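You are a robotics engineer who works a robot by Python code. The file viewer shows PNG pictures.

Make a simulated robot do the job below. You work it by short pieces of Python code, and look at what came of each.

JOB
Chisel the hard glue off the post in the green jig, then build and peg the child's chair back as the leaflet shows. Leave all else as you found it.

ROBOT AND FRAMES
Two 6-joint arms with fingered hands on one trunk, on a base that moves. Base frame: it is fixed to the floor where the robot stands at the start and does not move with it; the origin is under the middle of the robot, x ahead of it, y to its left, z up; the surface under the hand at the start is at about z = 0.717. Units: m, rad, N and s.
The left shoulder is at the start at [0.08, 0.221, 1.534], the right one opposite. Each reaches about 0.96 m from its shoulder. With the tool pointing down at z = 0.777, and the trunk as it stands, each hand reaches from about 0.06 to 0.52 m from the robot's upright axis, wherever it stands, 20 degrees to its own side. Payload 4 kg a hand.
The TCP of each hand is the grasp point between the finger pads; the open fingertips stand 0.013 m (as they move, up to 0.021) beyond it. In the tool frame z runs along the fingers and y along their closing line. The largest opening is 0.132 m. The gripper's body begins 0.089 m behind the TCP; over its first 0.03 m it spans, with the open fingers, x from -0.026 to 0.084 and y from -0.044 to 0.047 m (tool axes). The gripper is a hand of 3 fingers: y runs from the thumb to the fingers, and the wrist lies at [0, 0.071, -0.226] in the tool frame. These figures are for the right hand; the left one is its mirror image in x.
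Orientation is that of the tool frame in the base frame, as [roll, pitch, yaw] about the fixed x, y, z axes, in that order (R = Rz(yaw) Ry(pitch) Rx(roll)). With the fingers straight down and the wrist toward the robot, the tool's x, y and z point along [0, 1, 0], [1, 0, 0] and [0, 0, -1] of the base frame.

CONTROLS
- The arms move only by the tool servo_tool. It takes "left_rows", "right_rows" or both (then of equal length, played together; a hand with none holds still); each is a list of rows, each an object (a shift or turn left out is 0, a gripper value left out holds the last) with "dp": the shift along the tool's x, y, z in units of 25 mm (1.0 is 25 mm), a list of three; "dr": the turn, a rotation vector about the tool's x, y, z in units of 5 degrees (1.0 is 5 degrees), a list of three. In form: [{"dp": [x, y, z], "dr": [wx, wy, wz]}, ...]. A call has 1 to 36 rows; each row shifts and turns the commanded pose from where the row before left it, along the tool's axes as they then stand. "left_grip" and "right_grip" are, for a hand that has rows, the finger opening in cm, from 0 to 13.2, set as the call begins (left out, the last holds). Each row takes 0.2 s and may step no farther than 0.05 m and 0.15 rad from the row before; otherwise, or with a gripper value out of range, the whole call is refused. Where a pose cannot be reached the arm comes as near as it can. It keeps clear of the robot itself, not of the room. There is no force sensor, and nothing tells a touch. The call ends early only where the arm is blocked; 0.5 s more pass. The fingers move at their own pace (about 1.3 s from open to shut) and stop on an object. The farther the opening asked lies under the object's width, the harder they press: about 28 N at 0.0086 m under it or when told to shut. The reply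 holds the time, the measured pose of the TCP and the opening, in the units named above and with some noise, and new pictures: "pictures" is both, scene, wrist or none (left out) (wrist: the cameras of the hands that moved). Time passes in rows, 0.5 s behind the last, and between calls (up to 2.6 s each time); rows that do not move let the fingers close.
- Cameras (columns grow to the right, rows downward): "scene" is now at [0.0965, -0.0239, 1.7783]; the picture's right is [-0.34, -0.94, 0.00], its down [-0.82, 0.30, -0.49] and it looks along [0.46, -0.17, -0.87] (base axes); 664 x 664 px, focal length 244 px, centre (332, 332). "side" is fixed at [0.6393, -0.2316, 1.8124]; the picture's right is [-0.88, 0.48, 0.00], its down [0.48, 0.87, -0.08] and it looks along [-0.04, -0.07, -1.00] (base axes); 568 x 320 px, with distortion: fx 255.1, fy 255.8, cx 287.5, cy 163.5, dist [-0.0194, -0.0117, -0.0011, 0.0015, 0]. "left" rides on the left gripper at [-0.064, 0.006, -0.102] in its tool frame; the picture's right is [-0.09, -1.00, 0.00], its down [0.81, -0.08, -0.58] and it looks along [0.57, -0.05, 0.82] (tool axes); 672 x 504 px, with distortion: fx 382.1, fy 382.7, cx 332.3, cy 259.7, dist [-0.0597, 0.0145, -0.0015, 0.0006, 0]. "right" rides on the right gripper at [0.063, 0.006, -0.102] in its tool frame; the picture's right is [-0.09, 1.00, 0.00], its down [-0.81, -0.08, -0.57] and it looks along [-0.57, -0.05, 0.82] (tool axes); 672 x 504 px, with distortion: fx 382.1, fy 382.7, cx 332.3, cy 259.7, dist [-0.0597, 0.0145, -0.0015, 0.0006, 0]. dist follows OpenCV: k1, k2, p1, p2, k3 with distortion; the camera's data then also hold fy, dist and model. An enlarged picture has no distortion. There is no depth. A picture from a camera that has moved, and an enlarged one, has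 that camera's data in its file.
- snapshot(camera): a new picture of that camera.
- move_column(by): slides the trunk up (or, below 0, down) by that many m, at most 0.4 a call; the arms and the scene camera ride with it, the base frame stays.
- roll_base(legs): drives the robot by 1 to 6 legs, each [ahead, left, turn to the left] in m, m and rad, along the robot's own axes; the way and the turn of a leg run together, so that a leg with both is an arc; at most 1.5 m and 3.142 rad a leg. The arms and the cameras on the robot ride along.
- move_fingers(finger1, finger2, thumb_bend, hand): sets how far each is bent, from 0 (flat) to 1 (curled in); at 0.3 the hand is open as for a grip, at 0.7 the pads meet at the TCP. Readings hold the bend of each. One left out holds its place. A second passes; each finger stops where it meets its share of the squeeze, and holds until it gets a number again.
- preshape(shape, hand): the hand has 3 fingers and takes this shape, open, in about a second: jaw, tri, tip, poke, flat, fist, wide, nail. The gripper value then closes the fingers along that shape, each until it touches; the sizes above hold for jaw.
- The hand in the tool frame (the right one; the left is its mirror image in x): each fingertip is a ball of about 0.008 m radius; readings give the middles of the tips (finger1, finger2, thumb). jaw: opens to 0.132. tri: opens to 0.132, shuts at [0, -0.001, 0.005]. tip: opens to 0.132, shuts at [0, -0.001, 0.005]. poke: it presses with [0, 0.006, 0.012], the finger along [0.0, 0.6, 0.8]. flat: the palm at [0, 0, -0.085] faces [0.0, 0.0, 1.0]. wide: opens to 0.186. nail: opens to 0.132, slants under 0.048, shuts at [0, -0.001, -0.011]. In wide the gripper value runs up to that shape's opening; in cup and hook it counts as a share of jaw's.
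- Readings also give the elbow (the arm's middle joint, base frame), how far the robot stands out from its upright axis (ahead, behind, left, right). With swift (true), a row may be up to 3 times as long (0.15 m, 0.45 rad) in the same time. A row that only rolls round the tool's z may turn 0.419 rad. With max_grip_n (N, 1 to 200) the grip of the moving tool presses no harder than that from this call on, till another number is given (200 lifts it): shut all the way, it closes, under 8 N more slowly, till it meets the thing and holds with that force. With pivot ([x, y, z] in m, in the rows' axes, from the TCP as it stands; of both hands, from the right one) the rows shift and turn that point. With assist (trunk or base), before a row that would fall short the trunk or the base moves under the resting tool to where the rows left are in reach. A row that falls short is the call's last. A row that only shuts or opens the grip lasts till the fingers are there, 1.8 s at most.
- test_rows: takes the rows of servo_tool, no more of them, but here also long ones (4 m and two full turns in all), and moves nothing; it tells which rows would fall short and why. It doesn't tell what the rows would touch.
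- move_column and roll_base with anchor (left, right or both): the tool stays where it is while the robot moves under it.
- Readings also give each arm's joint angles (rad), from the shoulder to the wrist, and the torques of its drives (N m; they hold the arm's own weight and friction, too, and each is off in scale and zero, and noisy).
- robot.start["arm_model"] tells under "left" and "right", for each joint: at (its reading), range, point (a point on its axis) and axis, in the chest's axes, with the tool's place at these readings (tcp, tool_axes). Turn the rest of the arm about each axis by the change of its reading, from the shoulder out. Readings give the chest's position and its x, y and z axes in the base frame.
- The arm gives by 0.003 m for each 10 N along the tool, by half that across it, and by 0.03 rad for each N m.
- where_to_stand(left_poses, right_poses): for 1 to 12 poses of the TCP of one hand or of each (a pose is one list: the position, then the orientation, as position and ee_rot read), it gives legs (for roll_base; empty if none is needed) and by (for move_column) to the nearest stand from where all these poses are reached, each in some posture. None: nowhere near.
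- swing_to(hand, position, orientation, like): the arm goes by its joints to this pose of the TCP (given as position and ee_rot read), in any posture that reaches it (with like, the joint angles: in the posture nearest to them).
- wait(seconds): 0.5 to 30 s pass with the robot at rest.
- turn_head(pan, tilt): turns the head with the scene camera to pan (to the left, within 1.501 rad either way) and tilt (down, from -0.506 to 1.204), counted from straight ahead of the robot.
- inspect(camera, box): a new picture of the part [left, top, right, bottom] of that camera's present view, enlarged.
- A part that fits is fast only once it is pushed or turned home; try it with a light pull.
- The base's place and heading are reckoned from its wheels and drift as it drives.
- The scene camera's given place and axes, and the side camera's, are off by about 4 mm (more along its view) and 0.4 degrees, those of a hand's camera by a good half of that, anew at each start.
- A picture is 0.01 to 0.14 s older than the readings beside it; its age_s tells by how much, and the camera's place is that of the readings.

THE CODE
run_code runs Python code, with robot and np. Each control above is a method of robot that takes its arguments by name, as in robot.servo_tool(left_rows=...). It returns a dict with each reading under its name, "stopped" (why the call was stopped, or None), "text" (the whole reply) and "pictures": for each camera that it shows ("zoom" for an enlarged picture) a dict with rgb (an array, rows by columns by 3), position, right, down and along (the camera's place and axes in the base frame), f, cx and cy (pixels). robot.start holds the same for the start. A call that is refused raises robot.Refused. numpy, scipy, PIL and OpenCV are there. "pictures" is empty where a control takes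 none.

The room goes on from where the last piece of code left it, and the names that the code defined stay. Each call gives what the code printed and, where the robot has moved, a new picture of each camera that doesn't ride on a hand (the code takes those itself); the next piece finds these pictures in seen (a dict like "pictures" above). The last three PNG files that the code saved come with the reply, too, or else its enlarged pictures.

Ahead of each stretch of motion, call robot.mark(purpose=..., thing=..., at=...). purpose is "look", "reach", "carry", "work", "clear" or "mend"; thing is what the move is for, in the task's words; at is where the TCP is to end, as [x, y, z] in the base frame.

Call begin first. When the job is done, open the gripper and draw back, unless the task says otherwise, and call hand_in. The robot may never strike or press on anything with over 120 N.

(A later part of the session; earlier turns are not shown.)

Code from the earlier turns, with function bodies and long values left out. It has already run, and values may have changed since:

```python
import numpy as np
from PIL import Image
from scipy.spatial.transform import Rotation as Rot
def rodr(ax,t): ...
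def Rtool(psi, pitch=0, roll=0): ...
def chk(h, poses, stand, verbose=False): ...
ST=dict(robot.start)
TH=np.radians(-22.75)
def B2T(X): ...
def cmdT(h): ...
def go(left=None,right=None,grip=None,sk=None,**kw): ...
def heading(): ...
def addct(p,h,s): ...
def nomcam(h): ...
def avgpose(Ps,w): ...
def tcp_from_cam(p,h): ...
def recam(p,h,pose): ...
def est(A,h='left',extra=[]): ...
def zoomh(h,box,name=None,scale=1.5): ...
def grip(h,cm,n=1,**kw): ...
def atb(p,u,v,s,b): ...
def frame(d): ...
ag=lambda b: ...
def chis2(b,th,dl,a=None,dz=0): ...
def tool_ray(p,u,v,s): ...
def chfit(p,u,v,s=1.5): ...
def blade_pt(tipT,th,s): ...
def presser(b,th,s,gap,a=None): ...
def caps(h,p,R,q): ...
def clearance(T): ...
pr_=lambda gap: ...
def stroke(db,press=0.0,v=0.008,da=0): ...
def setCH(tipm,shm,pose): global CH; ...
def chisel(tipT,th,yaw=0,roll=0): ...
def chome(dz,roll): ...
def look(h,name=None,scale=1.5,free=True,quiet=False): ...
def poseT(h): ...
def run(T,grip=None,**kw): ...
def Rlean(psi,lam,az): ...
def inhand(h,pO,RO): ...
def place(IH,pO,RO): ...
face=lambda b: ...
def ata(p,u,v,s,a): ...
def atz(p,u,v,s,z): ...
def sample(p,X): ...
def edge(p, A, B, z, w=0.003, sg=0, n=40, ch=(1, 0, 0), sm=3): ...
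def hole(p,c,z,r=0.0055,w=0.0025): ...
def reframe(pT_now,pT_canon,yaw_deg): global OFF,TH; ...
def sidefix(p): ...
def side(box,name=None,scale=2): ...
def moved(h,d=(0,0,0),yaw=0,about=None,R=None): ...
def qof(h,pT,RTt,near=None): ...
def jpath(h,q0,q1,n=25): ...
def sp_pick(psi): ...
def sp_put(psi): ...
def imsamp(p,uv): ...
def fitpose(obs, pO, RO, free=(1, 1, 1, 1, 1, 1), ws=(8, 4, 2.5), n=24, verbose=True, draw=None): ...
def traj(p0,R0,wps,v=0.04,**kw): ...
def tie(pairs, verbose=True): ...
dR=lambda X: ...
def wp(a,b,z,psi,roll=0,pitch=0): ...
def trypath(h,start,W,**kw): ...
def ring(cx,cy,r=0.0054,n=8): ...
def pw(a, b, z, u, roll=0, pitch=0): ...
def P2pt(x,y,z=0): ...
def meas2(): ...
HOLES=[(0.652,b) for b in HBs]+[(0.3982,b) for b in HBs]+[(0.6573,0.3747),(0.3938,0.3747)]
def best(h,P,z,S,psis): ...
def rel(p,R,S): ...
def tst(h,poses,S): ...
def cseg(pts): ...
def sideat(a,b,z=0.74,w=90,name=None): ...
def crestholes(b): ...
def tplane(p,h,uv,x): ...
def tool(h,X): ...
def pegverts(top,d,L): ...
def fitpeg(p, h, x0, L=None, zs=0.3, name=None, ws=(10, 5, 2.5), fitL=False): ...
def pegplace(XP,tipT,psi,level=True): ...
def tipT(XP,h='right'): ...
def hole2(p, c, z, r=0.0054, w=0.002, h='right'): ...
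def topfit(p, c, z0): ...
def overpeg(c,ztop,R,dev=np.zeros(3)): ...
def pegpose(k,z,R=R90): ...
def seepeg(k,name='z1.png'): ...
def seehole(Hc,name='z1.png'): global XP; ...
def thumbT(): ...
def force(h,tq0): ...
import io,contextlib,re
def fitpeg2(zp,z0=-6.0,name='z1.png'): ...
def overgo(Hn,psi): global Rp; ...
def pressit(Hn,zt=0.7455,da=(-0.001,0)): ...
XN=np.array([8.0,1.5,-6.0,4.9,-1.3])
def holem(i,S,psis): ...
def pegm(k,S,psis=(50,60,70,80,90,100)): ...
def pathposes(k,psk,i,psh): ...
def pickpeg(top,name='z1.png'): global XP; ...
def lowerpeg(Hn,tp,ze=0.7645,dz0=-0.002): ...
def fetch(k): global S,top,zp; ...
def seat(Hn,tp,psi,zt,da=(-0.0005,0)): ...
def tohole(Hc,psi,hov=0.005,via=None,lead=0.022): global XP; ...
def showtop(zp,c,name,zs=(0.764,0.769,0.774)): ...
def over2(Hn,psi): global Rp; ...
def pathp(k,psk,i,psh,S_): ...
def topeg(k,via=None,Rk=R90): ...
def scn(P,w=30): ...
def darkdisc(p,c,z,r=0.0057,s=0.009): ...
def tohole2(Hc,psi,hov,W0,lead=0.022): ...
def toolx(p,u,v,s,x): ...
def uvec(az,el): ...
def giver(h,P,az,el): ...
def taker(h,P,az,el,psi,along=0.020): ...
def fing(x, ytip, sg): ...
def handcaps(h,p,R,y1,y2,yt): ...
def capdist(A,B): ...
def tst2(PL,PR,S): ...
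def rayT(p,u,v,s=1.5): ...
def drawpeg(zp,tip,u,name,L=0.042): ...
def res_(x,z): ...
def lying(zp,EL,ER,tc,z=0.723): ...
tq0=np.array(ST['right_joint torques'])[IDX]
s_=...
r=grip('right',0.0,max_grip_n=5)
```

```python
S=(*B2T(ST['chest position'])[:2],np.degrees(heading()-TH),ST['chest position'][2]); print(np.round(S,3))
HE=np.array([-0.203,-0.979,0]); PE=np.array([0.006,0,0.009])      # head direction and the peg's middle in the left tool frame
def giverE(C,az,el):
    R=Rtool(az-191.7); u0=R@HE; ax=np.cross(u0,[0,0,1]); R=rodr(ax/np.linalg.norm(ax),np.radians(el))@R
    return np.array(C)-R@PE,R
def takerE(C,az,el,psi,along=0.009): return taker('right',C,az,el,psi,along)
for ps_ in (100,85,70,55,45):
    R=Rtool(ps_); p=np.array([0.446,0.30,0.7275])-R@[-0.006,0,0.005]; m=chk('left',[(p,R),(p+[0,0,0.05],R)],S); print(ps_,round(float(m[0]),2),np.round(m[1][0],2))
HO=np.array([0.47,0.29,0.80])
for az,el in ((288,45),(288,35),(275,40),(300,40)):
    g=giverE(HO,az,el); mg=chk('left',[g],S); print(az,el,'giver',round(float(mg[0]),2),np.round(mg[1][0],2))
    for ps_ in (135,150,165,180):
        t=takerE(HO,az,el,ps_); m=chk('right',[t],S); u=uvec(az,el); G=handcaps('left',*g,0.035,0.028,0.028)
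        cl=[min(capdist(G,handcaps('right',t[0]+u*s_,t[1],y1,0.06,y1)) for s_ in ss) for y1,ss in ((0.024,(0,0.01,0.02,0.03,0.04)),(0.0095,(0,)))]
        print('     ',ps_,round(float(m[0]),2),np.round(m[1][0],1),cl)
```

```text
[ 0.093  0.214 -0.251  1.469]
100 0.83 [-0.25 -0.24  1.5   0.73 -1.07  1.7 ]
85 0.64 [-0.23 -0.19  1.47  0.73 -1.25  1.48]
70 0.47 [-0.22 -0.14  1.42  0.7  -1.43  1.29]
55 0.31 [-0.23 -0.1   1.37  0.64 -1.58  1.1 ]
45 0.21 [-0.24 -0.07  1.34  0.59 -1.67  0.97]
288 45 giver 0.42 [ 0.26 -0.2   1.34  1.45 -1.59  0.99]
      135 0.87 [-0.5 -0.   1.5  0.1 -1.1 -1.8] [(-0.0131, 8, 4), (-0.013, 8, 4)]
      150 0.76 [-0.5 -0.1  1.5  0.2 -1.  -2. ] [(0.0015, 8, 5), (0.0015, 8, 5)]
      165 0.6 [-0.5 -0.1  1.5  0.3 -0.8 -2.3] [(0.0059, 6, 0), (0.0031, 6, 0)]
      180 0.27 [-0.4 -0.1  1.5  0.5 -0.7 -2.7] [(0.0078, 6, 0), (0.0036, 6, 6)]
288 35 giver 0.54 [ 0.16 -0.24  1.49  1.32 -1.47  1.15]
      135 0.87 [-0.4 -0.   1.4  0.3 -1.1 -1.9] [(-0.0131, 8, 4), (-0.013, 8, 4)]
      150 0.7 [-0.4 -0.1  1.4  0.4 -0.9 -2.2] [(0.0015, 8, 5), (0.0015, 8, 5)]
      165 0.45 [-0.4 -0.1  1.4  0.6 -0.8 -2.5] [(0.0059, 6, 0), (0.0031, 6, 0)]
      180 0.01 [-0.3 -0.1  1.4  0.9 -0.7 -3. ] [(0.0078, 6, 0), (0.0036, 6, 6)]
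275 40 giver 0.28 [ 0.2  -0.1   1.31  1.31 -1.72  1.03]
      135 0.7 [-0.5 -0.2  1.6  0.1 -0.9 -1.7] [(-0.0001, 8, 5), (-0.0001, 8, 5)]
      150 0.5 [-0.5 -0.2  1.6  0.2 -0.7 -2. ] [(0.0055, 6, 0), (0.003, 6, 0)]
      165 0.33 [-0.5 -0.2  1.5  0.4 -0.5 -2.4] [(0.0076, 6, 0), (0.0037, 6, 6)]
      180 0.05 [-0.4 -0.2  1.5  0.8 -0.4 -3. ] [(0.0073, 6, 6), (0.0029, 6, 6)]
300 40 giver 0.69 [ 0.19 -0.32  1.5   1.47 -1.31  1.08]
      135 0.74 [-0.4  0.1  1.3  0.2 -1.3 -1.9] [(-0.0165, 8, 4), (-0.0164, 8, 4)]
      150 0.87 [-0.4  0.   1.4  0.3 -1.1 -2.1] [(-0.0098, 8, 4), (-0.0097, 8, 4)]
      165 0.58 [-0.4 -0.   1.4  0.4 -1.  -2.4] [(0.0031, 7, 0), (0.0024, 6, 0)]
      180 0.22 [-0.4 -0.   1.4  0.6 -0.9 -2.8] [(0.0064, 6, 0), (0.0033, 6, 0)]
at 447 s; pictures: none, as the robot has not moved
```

```python
az,el,psR=282,42,164
g=giverE(HO,az,el); t=takerE(HO,az,el,psR); u=uvec(az,el); WAIT=(t[0]+u*0.16+[0,0,0.0],t[1]); print(WAIT[0])
def lp(ps_,z=0.7275,c=(0.446,0.30)): R=Rtool(ps_); return np.array([*c,z])-R@[-0.006,0,0.005],R
L0=cmdT('left'); R0=cmdT('right'); up=(R0[0]+[0,0,0.08],R0[1])
PL=[L0,L0,lp(88,0.80),lp(88),lp(52),lp(52,0.745),lp(96,0.745),lp(96),lp(96,0.77),g,g,g,g]
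PR=[up,WAIT]+[WAIT]*8+[(t[0]+u*0.05,t[1]),(t[0]+u*0.02,t[1]),t]
print(tst2(PL,PR,S))
ga=(g[0]-g[1][:,2]*0.12,g[1]); gb=(np.array([0.50,0.62,0.92]),Rtool(120))
tg=pegplace(XN,[0.3925,0.3713,0.755],197); pp=overpeg(HOLES[9],0.748,Rtool(197))
print(tst2([L0,L0,g,g,ga,gb,gb,gb,gb,gb],[up,WAIT,WAIT,t,t,t,(tg[0]+[0,0,0.02],tg[1]),(tg[0]-[0,0,0.024],tg[1]),(pp[0]+[0,0,0.03],pp[1]),pp],S),chk('right',[tg,(tg[0]-[0,0,0.024],tg[1]),pp],S,True)[0])
```

```text
[0.4991 0.1679 0.9207]
ok
[-1.17  0.13  1.31 -0.57 -1.12 -2.12] 0.69
[-1.17  0.15  1.21 -0.6  -1.05 -2.07] 0.69
[-1.2   0.05  1.31 -0.65 -0.98 -1.98] 0.67
ok 0.665808018697142
at 447 s; pictures: scene, side
```

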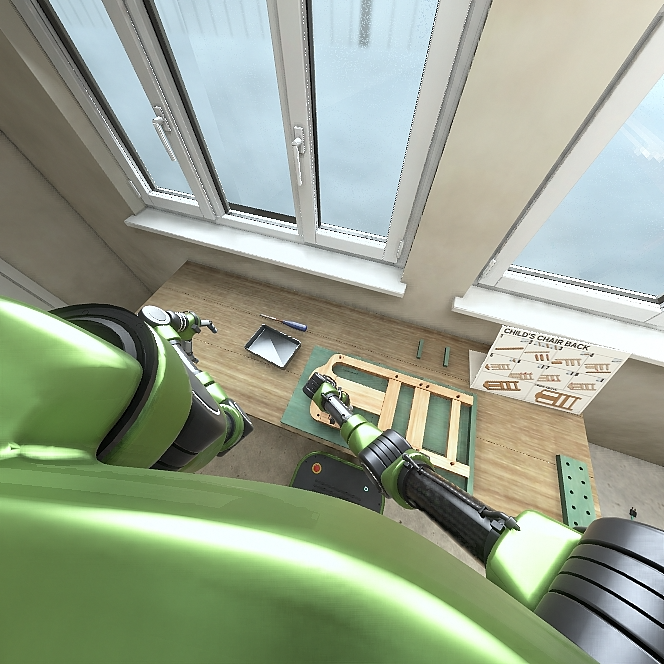

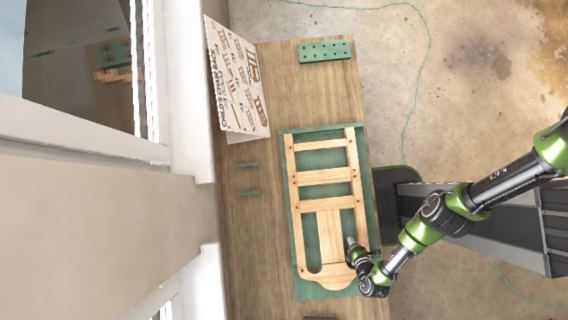

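```python
import inspect as _insp, time
names=['Rtool','ppr','T2B','B2T','upd','sync','cmdT','poseT','plan','traj','run','go','moved','grip','mark','look','zoomh','zoom','snap','atz','tool','proj','chk','tst','tst2','uvec','lp','giverE','takerE','handcaps','capdist','lying','drawpeg','rayT','force','thumbT','fitpeg','fitpeg2','tipT','pegplace','seehole','hole2','lowerpeg','over2','pressit','showtop','tohole2']
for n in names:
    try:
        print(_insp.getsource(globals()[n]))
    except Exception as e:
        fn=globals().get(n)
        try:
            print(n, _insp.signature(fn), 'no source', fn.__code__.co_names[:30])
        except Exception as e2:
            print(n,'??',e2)
```

```text
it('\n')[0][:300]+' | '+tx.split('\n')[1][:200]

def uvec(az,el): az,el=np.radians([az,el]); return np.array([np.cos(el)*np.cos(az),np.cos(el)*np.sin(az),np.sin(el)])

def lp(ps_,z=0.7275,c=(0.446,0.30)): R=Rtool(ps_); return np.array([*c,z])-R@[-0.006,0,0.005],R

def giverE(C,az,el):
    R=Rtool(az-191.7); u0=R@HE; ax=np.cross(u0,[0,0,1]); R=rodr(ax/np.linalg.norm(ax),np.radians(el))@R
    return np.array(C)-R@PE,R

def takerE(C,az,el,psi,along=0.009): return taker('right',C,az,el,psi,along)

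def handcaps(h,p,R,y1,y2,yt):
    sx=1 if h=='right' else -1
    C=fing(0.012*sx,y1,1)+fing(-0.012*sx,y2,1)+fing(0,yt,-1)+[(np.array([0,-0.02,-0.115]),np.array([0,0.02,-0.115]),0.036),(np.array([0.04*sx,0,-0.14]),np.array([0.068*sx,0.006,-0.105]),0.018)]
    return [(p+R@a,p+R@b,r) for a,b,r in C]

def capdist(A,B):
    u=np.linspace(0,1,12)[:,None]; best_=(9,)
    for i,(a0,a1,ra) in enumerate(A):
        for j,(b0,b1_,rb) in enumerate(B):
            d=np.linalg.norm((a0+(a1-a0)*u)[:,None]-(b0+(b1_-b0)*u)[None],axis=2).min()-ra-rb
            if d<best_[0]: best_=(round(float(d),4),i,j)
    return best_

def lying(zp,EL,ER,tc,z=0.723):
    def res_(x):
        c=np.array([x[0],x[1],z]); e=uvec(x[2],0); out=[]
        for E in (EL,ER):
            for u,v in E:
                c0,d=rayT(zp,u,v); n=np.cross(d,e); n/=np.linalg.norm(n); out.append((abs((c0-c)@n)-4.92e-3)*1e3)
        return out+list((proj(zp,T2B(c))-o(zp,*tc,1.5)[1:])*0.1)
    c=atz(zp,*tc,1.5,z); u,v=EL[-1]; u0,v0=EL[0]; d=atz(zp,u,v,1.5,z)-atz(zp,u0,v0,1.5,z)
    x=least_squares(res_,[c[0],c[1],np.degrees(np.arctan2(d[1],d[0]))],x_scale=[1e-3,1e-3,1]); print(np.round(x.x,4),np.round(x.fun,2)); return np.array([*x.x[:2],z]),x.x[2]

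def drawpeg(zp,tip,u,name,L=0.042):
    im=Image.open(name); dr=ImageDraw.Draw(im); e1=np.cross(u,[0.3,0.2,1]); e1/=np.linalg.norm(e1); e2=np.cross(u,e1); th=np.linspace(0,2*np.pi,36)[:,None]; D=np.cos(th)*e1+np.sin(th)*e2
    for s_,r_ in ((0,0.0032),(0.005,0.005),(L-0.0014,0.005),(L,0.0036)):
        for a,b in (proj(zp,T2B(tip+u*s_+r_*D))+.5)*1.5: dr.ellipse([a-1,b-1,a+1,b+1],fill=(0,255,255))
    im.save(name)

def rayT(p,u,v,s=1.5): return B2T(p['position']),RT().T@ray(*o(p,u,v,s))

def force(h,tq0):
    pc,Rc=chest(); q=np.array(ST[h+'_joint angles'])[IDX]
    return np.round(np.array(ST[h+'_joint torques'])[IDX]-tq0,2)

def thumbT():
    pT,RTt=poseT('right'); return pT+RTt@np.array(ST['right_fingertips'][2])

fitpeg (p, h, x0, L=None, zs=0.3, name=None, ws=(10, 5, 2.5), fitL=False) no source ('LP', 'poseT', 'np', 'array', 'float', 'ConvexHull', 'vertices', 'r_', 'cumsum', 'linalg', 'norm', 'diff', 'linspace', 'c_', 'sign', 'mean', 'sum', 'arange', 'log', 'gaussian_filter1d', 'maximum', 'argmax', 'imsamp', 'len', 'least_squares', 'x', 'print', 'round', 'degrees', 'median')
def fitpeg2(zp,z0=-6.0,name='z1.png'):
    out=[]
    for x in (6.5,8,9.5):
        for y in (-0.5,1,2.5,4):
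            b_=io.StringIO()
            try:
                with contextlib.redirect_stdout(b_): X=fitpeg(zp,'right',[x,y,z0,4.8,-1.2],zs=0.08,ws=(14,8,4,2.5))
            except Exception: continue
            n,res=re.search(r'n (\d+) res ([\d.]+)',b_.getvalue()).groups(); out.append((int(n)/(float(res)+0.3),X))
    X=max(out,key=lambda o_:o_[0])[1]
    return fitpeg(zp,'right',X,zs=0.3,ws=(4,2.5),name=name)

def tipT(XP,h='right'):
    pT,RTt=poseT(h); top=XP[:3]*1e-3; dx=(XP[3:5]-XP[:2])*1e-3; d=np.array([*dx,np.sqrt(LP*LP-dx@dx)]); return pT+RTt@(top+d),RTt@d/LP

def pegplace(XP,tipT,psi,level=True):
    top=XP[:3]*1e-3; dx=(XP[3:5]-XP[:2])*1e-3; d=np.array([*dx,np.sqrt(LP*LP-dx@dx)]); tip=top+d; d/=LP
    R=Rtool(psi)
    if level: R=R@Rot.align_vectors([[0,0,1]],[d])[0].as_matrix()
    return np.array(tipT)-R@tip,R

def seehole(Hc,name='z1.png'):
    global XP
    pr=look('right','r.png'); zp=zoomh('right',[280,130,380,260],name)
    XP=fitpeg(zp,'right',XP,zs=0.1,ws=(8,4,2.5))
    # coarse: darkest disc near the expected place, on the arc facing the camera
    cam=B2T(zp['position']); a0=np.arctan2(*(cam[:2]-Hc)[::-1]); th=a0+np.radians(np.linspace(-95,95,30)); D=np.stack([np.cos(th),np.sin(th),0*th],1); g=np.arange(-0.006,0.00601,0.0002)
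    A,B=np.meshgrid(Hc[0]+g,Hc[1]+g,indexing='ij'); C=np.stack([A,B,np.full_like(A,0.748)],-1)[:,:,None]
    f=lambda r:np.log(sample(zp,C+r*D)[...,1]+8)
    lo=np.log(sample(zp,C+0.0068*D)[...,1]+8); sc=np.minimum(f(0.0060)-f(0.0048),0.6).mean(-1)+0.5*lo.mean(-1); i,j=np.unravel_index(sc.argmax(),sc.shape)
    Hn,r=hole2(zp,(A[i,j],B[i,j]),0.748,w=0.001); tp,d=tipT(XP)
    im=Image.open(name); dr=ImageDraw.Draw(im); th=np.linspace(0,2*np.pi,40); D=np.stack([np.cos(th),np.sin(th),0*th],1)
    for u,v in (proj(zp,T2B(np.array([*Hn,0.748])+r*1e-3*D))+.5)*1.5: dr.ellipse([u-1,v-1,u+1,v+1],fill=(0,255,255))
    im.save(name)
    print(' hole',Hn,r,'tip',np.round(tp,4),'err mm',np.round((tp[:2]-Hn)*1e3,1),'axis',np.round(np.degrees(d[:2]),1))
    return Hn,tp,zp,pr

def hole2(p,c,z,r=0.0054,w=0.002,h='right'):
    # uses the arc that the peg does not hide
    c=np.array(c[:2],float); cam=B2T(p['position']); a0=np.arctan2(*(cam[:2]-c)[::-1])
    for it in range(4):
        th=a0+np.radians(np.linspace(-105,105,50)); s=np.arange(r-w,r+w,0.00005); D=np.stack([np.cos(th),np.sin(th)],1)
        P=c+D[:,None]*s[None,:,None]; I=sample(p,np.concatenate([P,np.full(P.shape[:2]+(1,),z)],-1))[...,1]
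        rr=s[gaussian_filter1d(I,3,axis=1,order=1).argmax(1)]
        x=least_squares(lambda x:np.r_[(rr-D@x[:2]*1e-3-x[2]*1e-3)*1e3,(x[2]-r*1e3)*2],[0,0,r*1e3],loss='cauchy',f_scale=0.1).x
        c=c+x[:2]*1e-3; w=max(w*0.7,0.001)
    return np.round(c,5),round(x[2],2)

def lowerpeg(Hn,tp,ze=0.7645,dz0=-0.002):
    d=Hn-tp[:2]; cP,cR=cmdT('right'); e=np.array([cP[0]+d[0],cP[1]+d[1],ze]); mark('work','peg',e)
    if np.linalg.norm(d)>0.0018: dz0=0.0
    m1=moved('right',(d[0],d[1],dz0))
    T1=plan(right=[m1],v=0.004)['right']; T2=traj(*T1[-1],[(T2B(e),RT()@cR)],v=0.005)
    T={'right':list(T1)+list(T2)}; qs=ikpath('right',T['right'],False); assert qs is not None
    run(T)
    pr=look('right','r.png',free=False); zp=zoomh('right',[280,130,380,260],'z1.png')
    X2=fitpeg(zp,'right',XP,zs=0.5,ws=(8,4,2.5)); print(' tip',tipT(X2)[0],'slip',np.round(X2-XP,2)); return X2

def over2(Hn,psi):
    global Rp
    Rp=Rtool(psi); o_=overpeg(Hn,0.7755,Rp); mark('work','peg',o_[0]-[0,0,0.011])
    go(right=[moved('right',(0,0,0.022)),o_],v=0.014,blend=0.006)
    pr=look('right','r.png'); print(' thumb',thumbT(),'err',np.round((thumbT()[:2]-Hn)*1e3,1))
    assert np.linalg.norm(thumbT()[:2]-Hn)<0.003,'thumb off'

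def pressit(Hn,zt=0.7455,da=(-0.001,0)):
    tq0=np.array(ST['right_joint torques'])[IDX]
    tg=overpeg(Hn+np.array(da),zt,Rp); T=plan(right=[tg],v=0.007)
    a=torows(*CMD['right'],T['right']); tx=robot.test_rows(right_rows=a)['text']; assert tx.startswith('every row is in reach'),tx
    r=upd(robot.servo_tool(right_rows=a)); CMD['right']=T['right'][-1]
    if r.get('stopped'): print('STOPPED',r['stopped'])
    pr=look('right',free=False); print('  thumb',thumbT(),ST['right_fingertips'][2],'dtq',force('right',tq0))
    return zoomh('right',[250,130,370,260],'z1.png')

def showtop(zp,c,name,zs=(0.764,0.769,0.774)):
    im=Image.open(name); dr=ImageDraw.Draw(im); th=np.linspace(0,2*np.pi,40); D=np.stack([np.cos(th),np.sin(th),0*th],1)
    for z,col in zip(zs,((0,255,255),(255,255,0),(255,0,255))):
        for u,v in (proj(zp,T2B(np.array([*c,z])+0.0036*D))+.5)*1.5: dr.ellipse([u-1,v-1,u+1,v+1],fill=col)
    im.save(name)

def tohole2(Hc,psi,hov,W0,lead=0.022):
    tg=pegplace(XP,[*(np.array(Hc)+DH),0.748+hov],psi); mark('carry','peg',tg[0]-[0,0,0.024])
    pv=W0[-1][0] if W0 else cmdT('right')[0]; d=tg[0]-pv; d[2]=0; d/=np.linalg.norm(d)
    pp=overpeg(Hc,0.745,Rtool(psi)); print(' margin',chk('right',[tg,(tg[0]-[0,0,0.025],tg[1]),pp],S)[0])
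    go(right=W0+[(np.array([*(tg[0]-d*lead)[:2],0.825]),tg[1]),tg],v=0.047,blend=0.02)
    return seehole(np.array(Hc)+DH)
at 447 s; pictures: none, as the robot has not moved
```

```python
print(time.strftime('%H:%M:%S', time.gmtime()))
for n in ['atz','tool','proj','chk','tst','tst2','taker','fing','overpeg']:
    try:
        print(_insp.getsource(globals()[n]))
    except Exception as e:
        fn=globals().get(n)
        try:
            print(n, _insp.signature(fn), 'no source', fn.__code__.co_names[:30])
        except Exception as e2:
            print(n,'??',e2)
print(HE,PE,WAIT,HO)
pr=look('right','r.png',free=False)
from PIL import Image
s_=robot.snapshot(camera='side')['pictures']['side']; Image.fromarray(s_['rgb']).resize((1136,640)).save('side.png')
s_=robot.snapshot(camera='scene')['pictures']['scene']; Image.fromarray(s_['rgb']).save('scene.png')
```

```text
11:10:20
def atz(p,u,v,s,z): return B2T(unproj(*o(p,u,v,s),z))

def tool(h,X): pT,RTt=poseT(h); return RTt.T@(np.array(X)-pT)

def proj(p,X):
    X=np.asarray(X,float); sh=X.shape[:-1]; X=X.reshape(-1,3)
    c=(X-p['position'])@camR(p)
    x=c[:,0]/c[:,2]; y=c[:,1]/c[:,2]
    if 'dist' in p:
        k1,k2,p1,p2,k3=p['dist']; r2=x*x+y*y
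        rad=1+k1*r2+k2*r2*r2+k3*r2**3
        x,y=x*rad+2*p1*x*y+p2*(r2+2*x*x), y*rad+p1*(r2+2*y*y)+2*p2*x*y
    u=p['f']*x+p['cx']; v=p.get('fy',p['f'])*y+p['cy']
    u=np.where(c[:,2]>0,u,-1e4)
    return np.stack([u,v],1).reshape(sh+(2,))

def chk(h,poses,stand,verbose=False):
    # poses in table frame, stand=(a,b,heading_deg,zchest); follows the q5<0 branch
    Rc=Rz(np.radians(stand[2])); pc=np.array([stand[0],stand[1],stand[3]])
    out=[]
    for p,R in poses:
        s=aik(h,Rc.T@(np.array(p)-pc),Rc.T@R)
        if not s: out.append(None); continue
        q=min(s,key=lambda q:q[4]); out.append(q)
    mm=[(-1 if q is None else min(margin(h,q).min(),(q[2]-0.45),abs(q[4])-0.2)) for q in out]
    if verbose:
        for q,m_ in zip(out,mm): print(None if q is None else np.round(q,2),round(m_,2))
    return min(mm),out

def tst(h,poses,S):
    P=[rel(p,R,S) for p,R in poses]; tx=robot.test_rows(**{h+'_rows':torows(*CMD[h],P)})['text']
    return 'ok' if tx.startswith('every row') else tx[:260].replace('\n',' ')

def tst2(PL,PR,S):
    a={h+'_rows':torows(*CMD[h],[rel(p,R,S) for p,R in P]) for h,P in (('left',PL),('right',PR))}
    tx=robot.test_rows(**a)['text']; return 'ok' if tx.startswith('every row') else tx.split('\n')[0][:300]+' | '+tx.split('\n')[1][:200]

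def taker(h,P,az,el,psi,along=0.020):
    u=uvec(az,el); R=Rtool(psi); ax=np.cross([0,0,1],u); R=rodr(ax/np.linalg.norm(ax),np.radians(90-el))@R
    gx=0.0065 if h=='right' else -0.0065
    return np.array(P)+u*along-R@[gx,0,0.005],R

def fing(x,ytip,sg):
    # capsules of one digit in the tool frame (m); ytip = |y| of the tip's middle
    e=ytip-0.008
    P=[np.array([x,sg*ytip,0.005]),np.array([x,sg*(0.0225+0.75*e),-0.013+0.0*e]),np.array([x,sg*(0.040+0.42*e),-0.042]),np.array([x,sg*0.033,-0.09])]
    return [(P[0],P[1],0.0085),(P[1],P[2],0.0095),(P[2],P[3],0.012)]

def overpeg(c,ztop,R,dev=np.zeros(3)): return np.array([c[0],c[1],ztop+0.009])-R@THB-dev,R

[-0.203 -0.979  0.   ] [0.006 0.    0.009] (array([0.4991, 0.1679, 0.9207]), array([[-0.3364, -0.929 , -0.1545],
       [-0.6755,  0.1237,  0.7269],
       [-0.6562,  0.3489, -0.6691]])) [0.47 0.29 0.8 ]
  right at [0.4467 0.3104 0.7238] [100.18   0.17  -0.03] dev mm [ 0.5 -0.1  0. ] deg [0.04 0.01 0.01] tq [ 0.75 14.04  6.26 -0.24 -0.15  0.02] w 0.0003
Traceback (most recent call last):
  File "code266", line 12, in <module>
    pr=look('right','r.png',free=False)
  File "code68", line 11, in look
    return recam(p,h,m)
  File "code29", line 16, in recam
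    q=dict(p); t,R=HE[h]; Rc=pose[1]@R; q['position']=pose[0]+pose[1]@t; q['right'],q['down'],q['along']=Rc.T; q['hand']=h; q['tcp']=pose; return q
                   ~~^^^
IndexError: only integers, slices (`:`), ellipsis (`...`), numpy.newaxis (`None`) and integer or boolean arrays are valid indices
at 447 s; pictures: r.png
```

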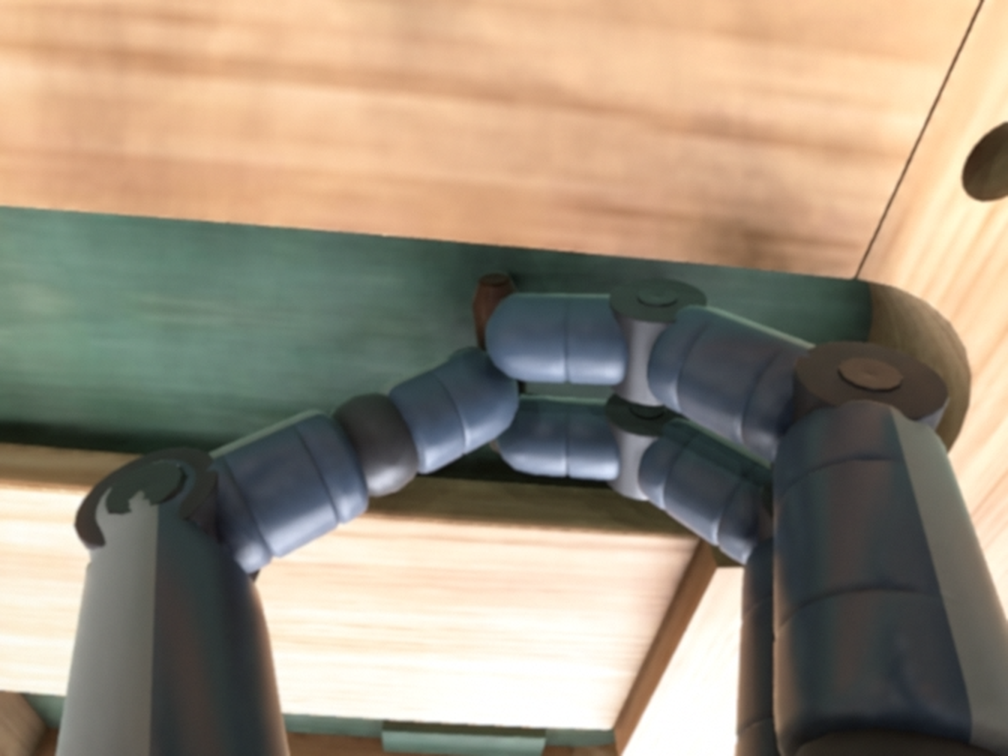

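```python
HEAD_E=np.array(HE)
found={}
def scan(k,v,depth=0):
    if isinstance(v,dict) and 'hand' in v and 'tcp' in v and 'right' in v:
        P_,R_=v['tcp']; Rc=np.stack([v['right'],v['down'],v['along']],1)
        found[k]=(v['hand'],R_.T@(np.array(v['position'])-P_),R_.T@Rc)
    elif depth<2 and isinstance(v,(list,tuple)) and len(v)<50:
        for i,x in enumerate(v): scan(f'{k}[{i}]',x,depth+1)
for k,v in list(globals().items()):
    if k in('found',): continue
    scan(k,v)
for k,(h,t,R) in found.items(): print(k,h,np.round(t*1e3,3),np.round(Rot.from_matrix(R).as_rotvec(degrees=True),3))
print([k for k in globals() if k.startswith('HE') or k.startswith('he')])
import linecache
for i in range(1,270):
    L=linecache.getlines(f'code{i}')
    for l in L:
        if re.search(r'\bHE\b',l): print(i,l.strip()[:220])
```

```text
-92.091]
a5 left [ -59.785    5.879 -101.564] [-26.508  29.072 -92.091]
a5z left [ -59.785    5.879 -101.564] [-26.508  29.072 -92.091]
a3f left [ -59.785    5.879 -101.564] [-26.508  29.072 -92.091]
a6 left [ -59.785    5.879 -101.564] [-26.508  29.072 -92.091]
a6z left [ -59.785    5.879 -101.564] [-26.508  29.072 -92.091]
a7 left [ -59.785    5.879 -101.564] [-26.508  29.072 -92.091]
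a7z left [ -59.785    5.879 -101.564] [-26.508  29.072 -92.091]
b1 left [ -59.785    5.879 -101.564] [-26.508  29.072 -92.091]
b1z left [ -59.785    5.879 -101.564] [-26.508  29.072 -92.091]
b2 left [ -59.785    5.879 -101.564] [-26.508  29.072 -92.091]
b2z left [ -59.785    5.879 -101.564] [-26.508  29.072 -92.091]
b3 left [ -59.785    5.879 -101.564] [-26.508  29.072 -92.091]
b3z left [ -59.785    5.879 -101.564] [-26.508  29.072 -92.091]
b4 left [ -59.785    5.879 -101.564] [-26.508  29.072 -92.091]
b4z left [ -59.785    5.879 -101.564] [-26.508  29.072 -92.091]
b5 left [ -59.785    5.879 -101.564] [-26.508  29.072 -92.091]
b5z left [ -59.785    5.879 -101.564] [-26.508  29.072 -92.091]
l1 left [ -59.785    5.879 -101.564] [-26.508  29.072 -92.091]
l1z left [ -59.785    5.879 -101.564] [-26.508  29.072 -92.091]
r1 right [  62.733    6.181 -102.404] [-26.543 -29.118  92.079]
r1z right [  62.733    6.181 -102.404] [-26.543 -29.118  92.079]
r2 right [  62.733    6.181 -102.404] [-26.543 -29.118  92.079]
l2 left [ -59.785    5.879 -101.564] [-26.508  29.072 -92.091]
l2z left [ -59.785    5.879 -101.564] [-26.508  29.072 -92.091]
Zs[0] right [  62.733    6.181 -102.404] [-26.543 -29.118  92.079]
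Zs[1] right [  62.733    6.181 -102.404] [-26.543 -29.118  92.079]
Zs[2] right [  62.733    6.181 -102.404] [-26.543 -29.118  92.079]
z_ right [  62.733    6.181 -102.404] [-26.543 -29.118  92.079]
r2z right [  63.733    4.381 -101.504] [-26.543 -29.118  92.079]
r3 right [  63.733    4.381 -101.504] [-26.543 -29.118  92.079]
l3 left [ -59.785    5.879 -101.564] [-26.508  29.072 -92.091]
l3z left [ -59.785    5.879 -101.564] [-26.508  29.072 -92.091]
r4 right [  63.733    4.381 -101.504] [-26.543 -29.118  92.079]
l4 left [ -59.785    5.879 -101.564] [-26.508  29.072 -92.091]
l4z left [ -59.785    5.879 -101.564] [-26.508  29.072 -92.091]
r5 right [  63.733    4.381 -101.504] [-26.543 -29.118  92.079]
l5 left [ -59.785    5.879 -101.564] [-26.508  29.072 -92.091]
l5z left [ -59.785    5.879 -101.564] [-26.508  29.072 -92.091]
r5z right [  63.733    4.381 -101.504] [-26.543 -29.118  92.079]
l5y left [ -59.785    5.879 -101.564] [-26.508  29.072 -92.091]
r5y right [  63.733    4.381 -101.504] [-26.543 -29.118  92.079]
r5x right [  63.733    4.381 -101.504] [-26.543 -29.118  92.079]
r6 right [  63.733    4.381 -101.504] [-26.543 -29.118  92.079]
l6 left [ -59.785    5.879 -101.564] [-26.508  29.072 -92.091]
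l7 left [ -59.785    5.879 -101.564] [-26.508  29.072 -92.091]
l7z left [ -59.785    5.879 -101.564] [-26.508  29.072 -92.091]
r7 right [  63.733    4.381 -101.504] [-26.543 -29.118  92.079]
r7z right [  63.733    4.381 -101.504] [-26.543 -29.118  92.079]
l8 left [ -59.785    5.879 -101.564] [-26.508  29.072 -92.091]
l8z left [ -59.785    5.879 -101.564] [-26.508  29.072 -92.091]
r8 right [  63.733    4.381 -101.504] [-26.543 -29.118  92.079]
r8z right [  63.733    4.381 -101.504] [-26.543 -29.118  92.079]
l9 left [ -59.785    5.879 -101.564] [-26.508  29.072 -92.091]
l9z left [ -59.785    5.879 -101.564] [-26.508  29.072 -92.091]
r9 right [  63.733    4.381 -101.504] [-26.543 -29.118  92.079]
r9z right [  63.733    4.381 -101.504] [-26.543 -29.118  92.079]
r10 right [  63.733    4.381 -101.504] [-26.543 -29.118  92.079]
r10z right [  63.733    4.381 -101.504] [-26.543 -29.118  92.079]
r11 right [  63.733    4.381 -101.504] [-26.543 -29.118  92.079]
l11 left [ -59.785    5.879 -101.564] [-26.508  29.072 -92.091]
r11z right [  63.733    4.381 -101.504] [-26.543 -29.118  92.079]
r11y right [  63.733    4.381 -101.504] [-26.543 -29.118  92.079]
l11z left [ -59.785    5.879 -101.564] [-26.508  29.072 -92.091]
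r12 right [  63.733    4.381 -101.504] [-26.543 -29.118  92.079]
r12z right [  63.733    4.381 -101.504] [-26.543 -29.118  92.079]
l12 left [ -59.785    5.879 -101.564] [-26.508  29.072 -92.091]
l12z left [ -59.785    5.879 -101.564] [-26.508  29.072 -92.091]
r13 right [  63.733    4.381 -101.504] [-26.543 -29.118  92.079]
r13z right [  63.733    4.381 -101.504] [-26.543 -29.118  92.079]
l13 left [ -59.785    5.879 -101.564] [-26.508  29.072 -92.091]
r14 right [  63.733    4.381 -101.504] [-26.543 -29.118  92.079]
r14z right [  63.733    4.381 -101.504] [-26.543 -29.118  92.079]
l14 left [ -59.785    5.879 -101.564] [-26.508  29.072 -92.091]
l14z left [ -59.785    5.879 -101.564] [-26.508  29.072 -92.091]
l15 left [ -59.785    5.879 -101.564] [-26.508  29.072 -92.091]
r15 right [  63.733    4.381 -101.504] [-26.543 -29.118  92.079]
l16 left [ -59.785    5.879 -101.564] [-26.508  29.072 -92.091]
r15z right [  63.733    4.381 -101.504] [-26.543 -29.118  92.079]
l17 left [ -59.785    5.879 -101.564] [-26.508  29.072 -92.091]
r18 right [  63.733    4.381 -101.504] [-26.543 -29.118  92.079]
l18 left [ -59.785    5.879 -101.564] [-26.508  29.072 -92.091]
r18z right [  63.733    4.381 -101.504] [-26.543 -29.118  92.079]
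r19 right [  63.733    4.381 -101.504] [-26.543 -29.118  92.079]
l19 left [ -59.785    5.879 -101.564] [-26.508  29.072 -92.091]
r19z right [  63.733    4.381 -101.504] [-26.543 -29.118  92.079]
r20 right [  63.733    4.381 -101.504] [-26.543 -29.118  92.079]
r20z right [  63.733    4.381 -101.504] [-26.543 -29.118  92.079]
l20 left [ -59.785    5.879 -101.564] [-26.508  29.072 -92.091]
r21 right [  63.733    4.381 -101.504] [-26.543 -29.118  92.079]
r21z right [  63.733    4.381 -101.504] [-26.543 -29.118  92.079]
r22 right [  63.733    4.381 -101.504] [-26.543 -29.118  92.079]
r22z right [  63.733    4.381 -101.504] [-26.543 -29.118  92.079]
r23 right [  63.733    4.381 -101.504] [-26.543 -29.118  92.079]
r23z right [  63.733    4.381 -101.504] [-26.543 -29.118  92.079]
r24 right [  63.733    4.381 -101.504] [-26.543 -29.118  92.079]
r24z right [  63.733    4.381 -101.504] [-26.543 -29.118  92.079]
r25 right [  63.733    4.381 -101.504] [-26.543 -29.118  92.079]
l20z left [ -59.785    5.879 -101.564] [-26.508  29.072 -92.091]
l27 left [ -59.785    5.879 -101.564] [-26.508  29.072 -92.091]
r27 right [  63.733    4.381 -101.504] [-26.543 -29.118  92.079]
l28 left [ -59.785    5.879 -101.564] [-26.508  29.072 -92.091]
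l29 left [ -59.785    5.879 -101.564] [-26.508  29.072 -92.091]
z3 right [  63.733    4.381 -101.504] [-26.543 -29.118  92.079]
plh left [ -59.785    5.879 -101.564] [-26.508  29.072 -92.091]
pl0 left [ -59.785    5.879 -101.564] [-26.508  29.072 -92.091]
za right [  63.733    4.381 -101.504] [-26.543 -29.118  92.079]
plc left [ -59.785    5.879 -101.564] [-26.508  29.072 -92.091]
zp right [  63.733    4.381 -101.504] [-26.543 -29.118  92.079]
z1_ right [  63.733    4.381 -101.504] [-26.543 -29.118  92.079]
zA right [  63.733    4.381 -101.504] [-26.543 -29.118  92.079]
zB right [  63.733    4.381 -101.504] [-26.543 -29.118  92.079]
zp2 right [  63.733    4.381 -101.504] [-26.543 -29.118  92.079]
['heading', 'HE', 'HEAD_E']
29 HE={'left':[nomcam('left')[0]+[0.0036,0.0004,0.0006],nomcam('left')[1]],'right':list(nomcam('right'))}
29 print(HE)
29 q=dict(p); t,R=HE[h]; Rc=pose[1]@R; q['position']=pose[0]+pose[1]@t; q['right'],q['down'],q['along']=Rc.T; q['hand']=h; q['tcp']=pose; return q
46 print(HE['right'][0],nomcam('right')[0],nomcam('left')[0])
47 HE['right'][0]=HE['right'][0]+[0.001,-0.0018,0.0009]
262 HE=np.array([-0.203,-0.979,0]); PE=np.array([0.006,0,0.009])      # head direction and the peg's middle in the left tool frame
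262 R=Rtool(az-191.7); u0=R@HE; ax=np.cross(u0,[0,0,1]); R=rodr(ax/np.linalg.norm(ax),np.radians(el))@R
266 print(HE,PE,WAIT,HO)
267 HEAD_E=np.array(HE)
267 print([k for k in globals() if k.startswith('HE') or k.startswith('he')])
at 447 s; pictures: none, as the robot has not moved
```

```python
HE={'left':[found['l29'][1].copy(),found['l29'][2].copy()],'right':[found['zp2'][1].copy(),found['zp2'][2].copy()]}
def giverE(C,az,el):
    R=Rtool(az-191.7); u0=R@HEAD_E; ax=np.cross(u0,[0,0,1]); R=rodr(ax/np.linalg.norm(ax),np.radians(el))@R
    return np.array(C)-R@PE,R
pr=look('right','r.png',free=False)
s_=robot.snapshot(camera='side')['pictures']['side']; Image.fromarray(s_['rgb']).resize((1136,640)).save('side.png')
s_=robot.snapshot(camera='scene')['pictures']['scene']; Image.fromarray(s_['rgb']).resize((996,996)).save('scene.png')
print(ST['text'])
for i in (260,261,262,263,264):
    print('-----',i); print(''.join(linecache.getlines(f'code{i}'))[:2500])
```

```text
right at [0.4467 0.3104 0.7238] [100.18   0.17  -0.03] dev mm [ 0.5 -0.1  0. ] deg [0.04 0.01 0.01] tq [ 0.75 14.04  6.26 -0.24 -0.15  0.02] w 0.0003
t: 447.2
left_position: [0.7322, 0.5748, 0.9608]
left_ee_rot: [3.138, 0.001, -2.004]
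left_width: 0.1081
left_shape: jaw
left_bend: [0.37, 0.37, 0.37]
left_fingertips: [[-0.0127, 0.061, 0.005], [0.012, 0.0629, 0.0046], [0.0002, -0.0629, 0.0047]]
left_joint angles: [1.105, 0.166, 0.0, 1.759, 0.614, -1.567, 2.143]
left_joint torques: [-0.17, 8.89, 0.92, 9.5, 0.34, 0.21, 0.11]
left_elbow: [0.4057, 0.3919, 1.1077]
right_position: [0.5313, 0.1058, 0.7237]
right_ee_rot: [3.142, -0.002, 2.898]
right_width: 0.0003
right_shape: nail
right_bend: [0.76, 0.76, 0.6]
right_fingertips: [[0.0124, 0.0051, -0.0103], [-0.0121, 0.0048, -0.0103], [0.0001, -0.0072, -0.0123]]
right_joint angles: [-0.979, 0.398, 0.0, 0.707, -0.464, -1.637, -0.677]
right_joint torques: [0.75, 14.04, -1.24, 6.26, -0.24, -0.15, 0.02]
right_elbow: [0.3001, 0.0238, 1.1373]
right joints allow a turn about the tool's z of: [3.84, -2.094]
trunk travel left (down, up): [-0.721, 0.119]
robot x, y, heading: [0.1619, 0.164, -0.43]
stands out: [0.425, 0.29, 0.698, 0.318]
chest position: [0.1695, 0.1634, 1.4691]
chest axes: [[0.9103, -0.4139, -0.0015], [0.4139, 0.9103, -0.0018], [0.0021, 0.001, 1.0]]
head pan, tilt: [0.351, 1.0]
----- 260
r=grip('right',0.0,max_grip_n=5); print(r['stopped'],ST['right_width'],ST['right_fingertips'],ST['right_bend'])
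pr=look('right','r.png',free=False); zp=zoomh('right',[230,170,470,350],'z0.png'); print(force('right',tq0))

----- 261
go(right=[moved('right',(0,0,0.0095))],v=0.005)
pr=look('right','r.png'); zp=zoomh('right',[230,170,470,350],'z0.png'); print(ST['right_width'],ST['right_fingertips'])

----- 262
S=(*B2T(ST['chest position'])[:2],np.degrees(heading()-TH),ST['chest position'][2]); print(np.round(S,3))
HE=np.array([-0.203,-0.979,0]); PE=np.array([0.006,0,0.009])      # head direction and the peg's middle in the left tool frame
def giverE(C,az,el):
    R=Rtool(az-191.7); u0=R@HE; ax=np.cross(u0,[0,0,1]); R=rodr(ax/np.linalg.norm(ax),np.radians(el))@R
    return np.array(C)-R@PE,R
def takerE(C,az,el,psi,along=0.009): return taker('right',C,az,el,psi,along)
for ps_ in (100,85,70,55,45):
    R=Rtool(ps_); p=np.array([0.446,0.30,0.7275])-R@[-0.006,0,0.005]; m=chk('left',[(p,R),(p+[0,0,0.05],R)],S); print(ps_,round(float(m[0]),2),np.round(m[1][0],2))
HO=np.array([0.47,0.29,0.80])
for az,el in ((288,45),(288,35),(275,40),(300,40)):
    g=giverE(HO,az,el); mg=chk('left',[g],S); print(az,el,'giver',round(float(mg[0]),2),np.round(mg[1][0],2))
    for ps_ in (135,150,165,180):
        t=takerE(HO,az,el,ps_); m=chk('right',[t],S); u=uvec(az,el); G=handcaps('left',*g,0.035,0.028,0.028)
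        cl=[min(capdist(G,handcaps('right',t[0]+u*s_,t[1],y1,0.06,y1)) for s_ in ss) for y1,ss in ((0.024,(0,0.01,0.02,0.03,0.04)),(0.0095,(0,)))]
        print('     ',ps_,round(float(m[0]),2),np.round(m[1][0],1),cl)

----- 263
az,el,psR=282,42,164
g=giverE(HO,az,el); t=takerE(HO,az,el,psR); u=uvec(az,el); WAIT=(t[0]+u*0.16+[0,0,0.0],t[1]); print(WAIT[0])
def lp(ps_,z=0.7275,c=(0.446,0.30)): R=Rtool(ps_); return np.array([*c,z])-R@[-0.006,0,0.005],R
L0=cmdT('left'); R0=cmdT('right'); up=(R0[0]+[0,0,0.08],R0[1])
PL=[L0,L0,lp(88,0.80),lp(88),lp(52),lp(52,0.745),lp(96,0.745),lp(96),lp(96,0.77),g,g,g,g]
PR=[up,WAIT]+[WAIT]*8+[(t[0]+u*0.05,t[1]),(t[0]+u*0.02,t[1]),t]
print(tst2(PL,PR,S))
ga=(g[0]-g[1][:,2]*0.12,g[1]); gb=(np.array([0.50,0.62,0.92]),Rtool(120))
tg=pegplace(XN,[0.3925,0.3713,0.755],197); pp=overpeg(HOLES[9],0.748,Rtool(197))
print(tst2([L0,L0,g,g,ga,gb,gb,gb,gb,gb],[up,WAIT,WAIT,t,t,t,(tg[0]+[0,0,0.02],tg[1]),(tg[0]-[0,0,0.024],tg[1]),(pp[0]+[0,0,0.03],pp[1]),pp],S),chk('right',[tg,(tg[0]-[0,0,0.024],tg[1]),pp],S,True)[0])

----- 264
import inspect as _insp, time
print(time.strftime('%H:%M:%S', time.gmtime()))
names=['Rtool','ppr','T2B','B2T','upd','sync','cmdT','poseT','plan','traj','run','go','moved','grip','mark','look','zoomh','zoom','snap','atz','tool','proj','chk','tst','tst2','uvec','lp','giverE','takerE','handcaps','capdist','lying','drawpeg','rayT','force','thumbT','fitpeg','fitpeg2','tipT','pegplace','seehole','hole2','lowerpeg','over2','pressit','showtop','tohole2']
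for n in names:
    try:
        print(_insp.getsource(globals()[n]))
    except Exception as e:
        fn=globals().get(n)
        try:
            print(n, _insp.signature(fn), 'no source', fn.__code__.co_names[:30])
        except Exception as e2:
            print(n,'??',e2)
at 447 s; pictures: r.png, side.png, scene.png
```

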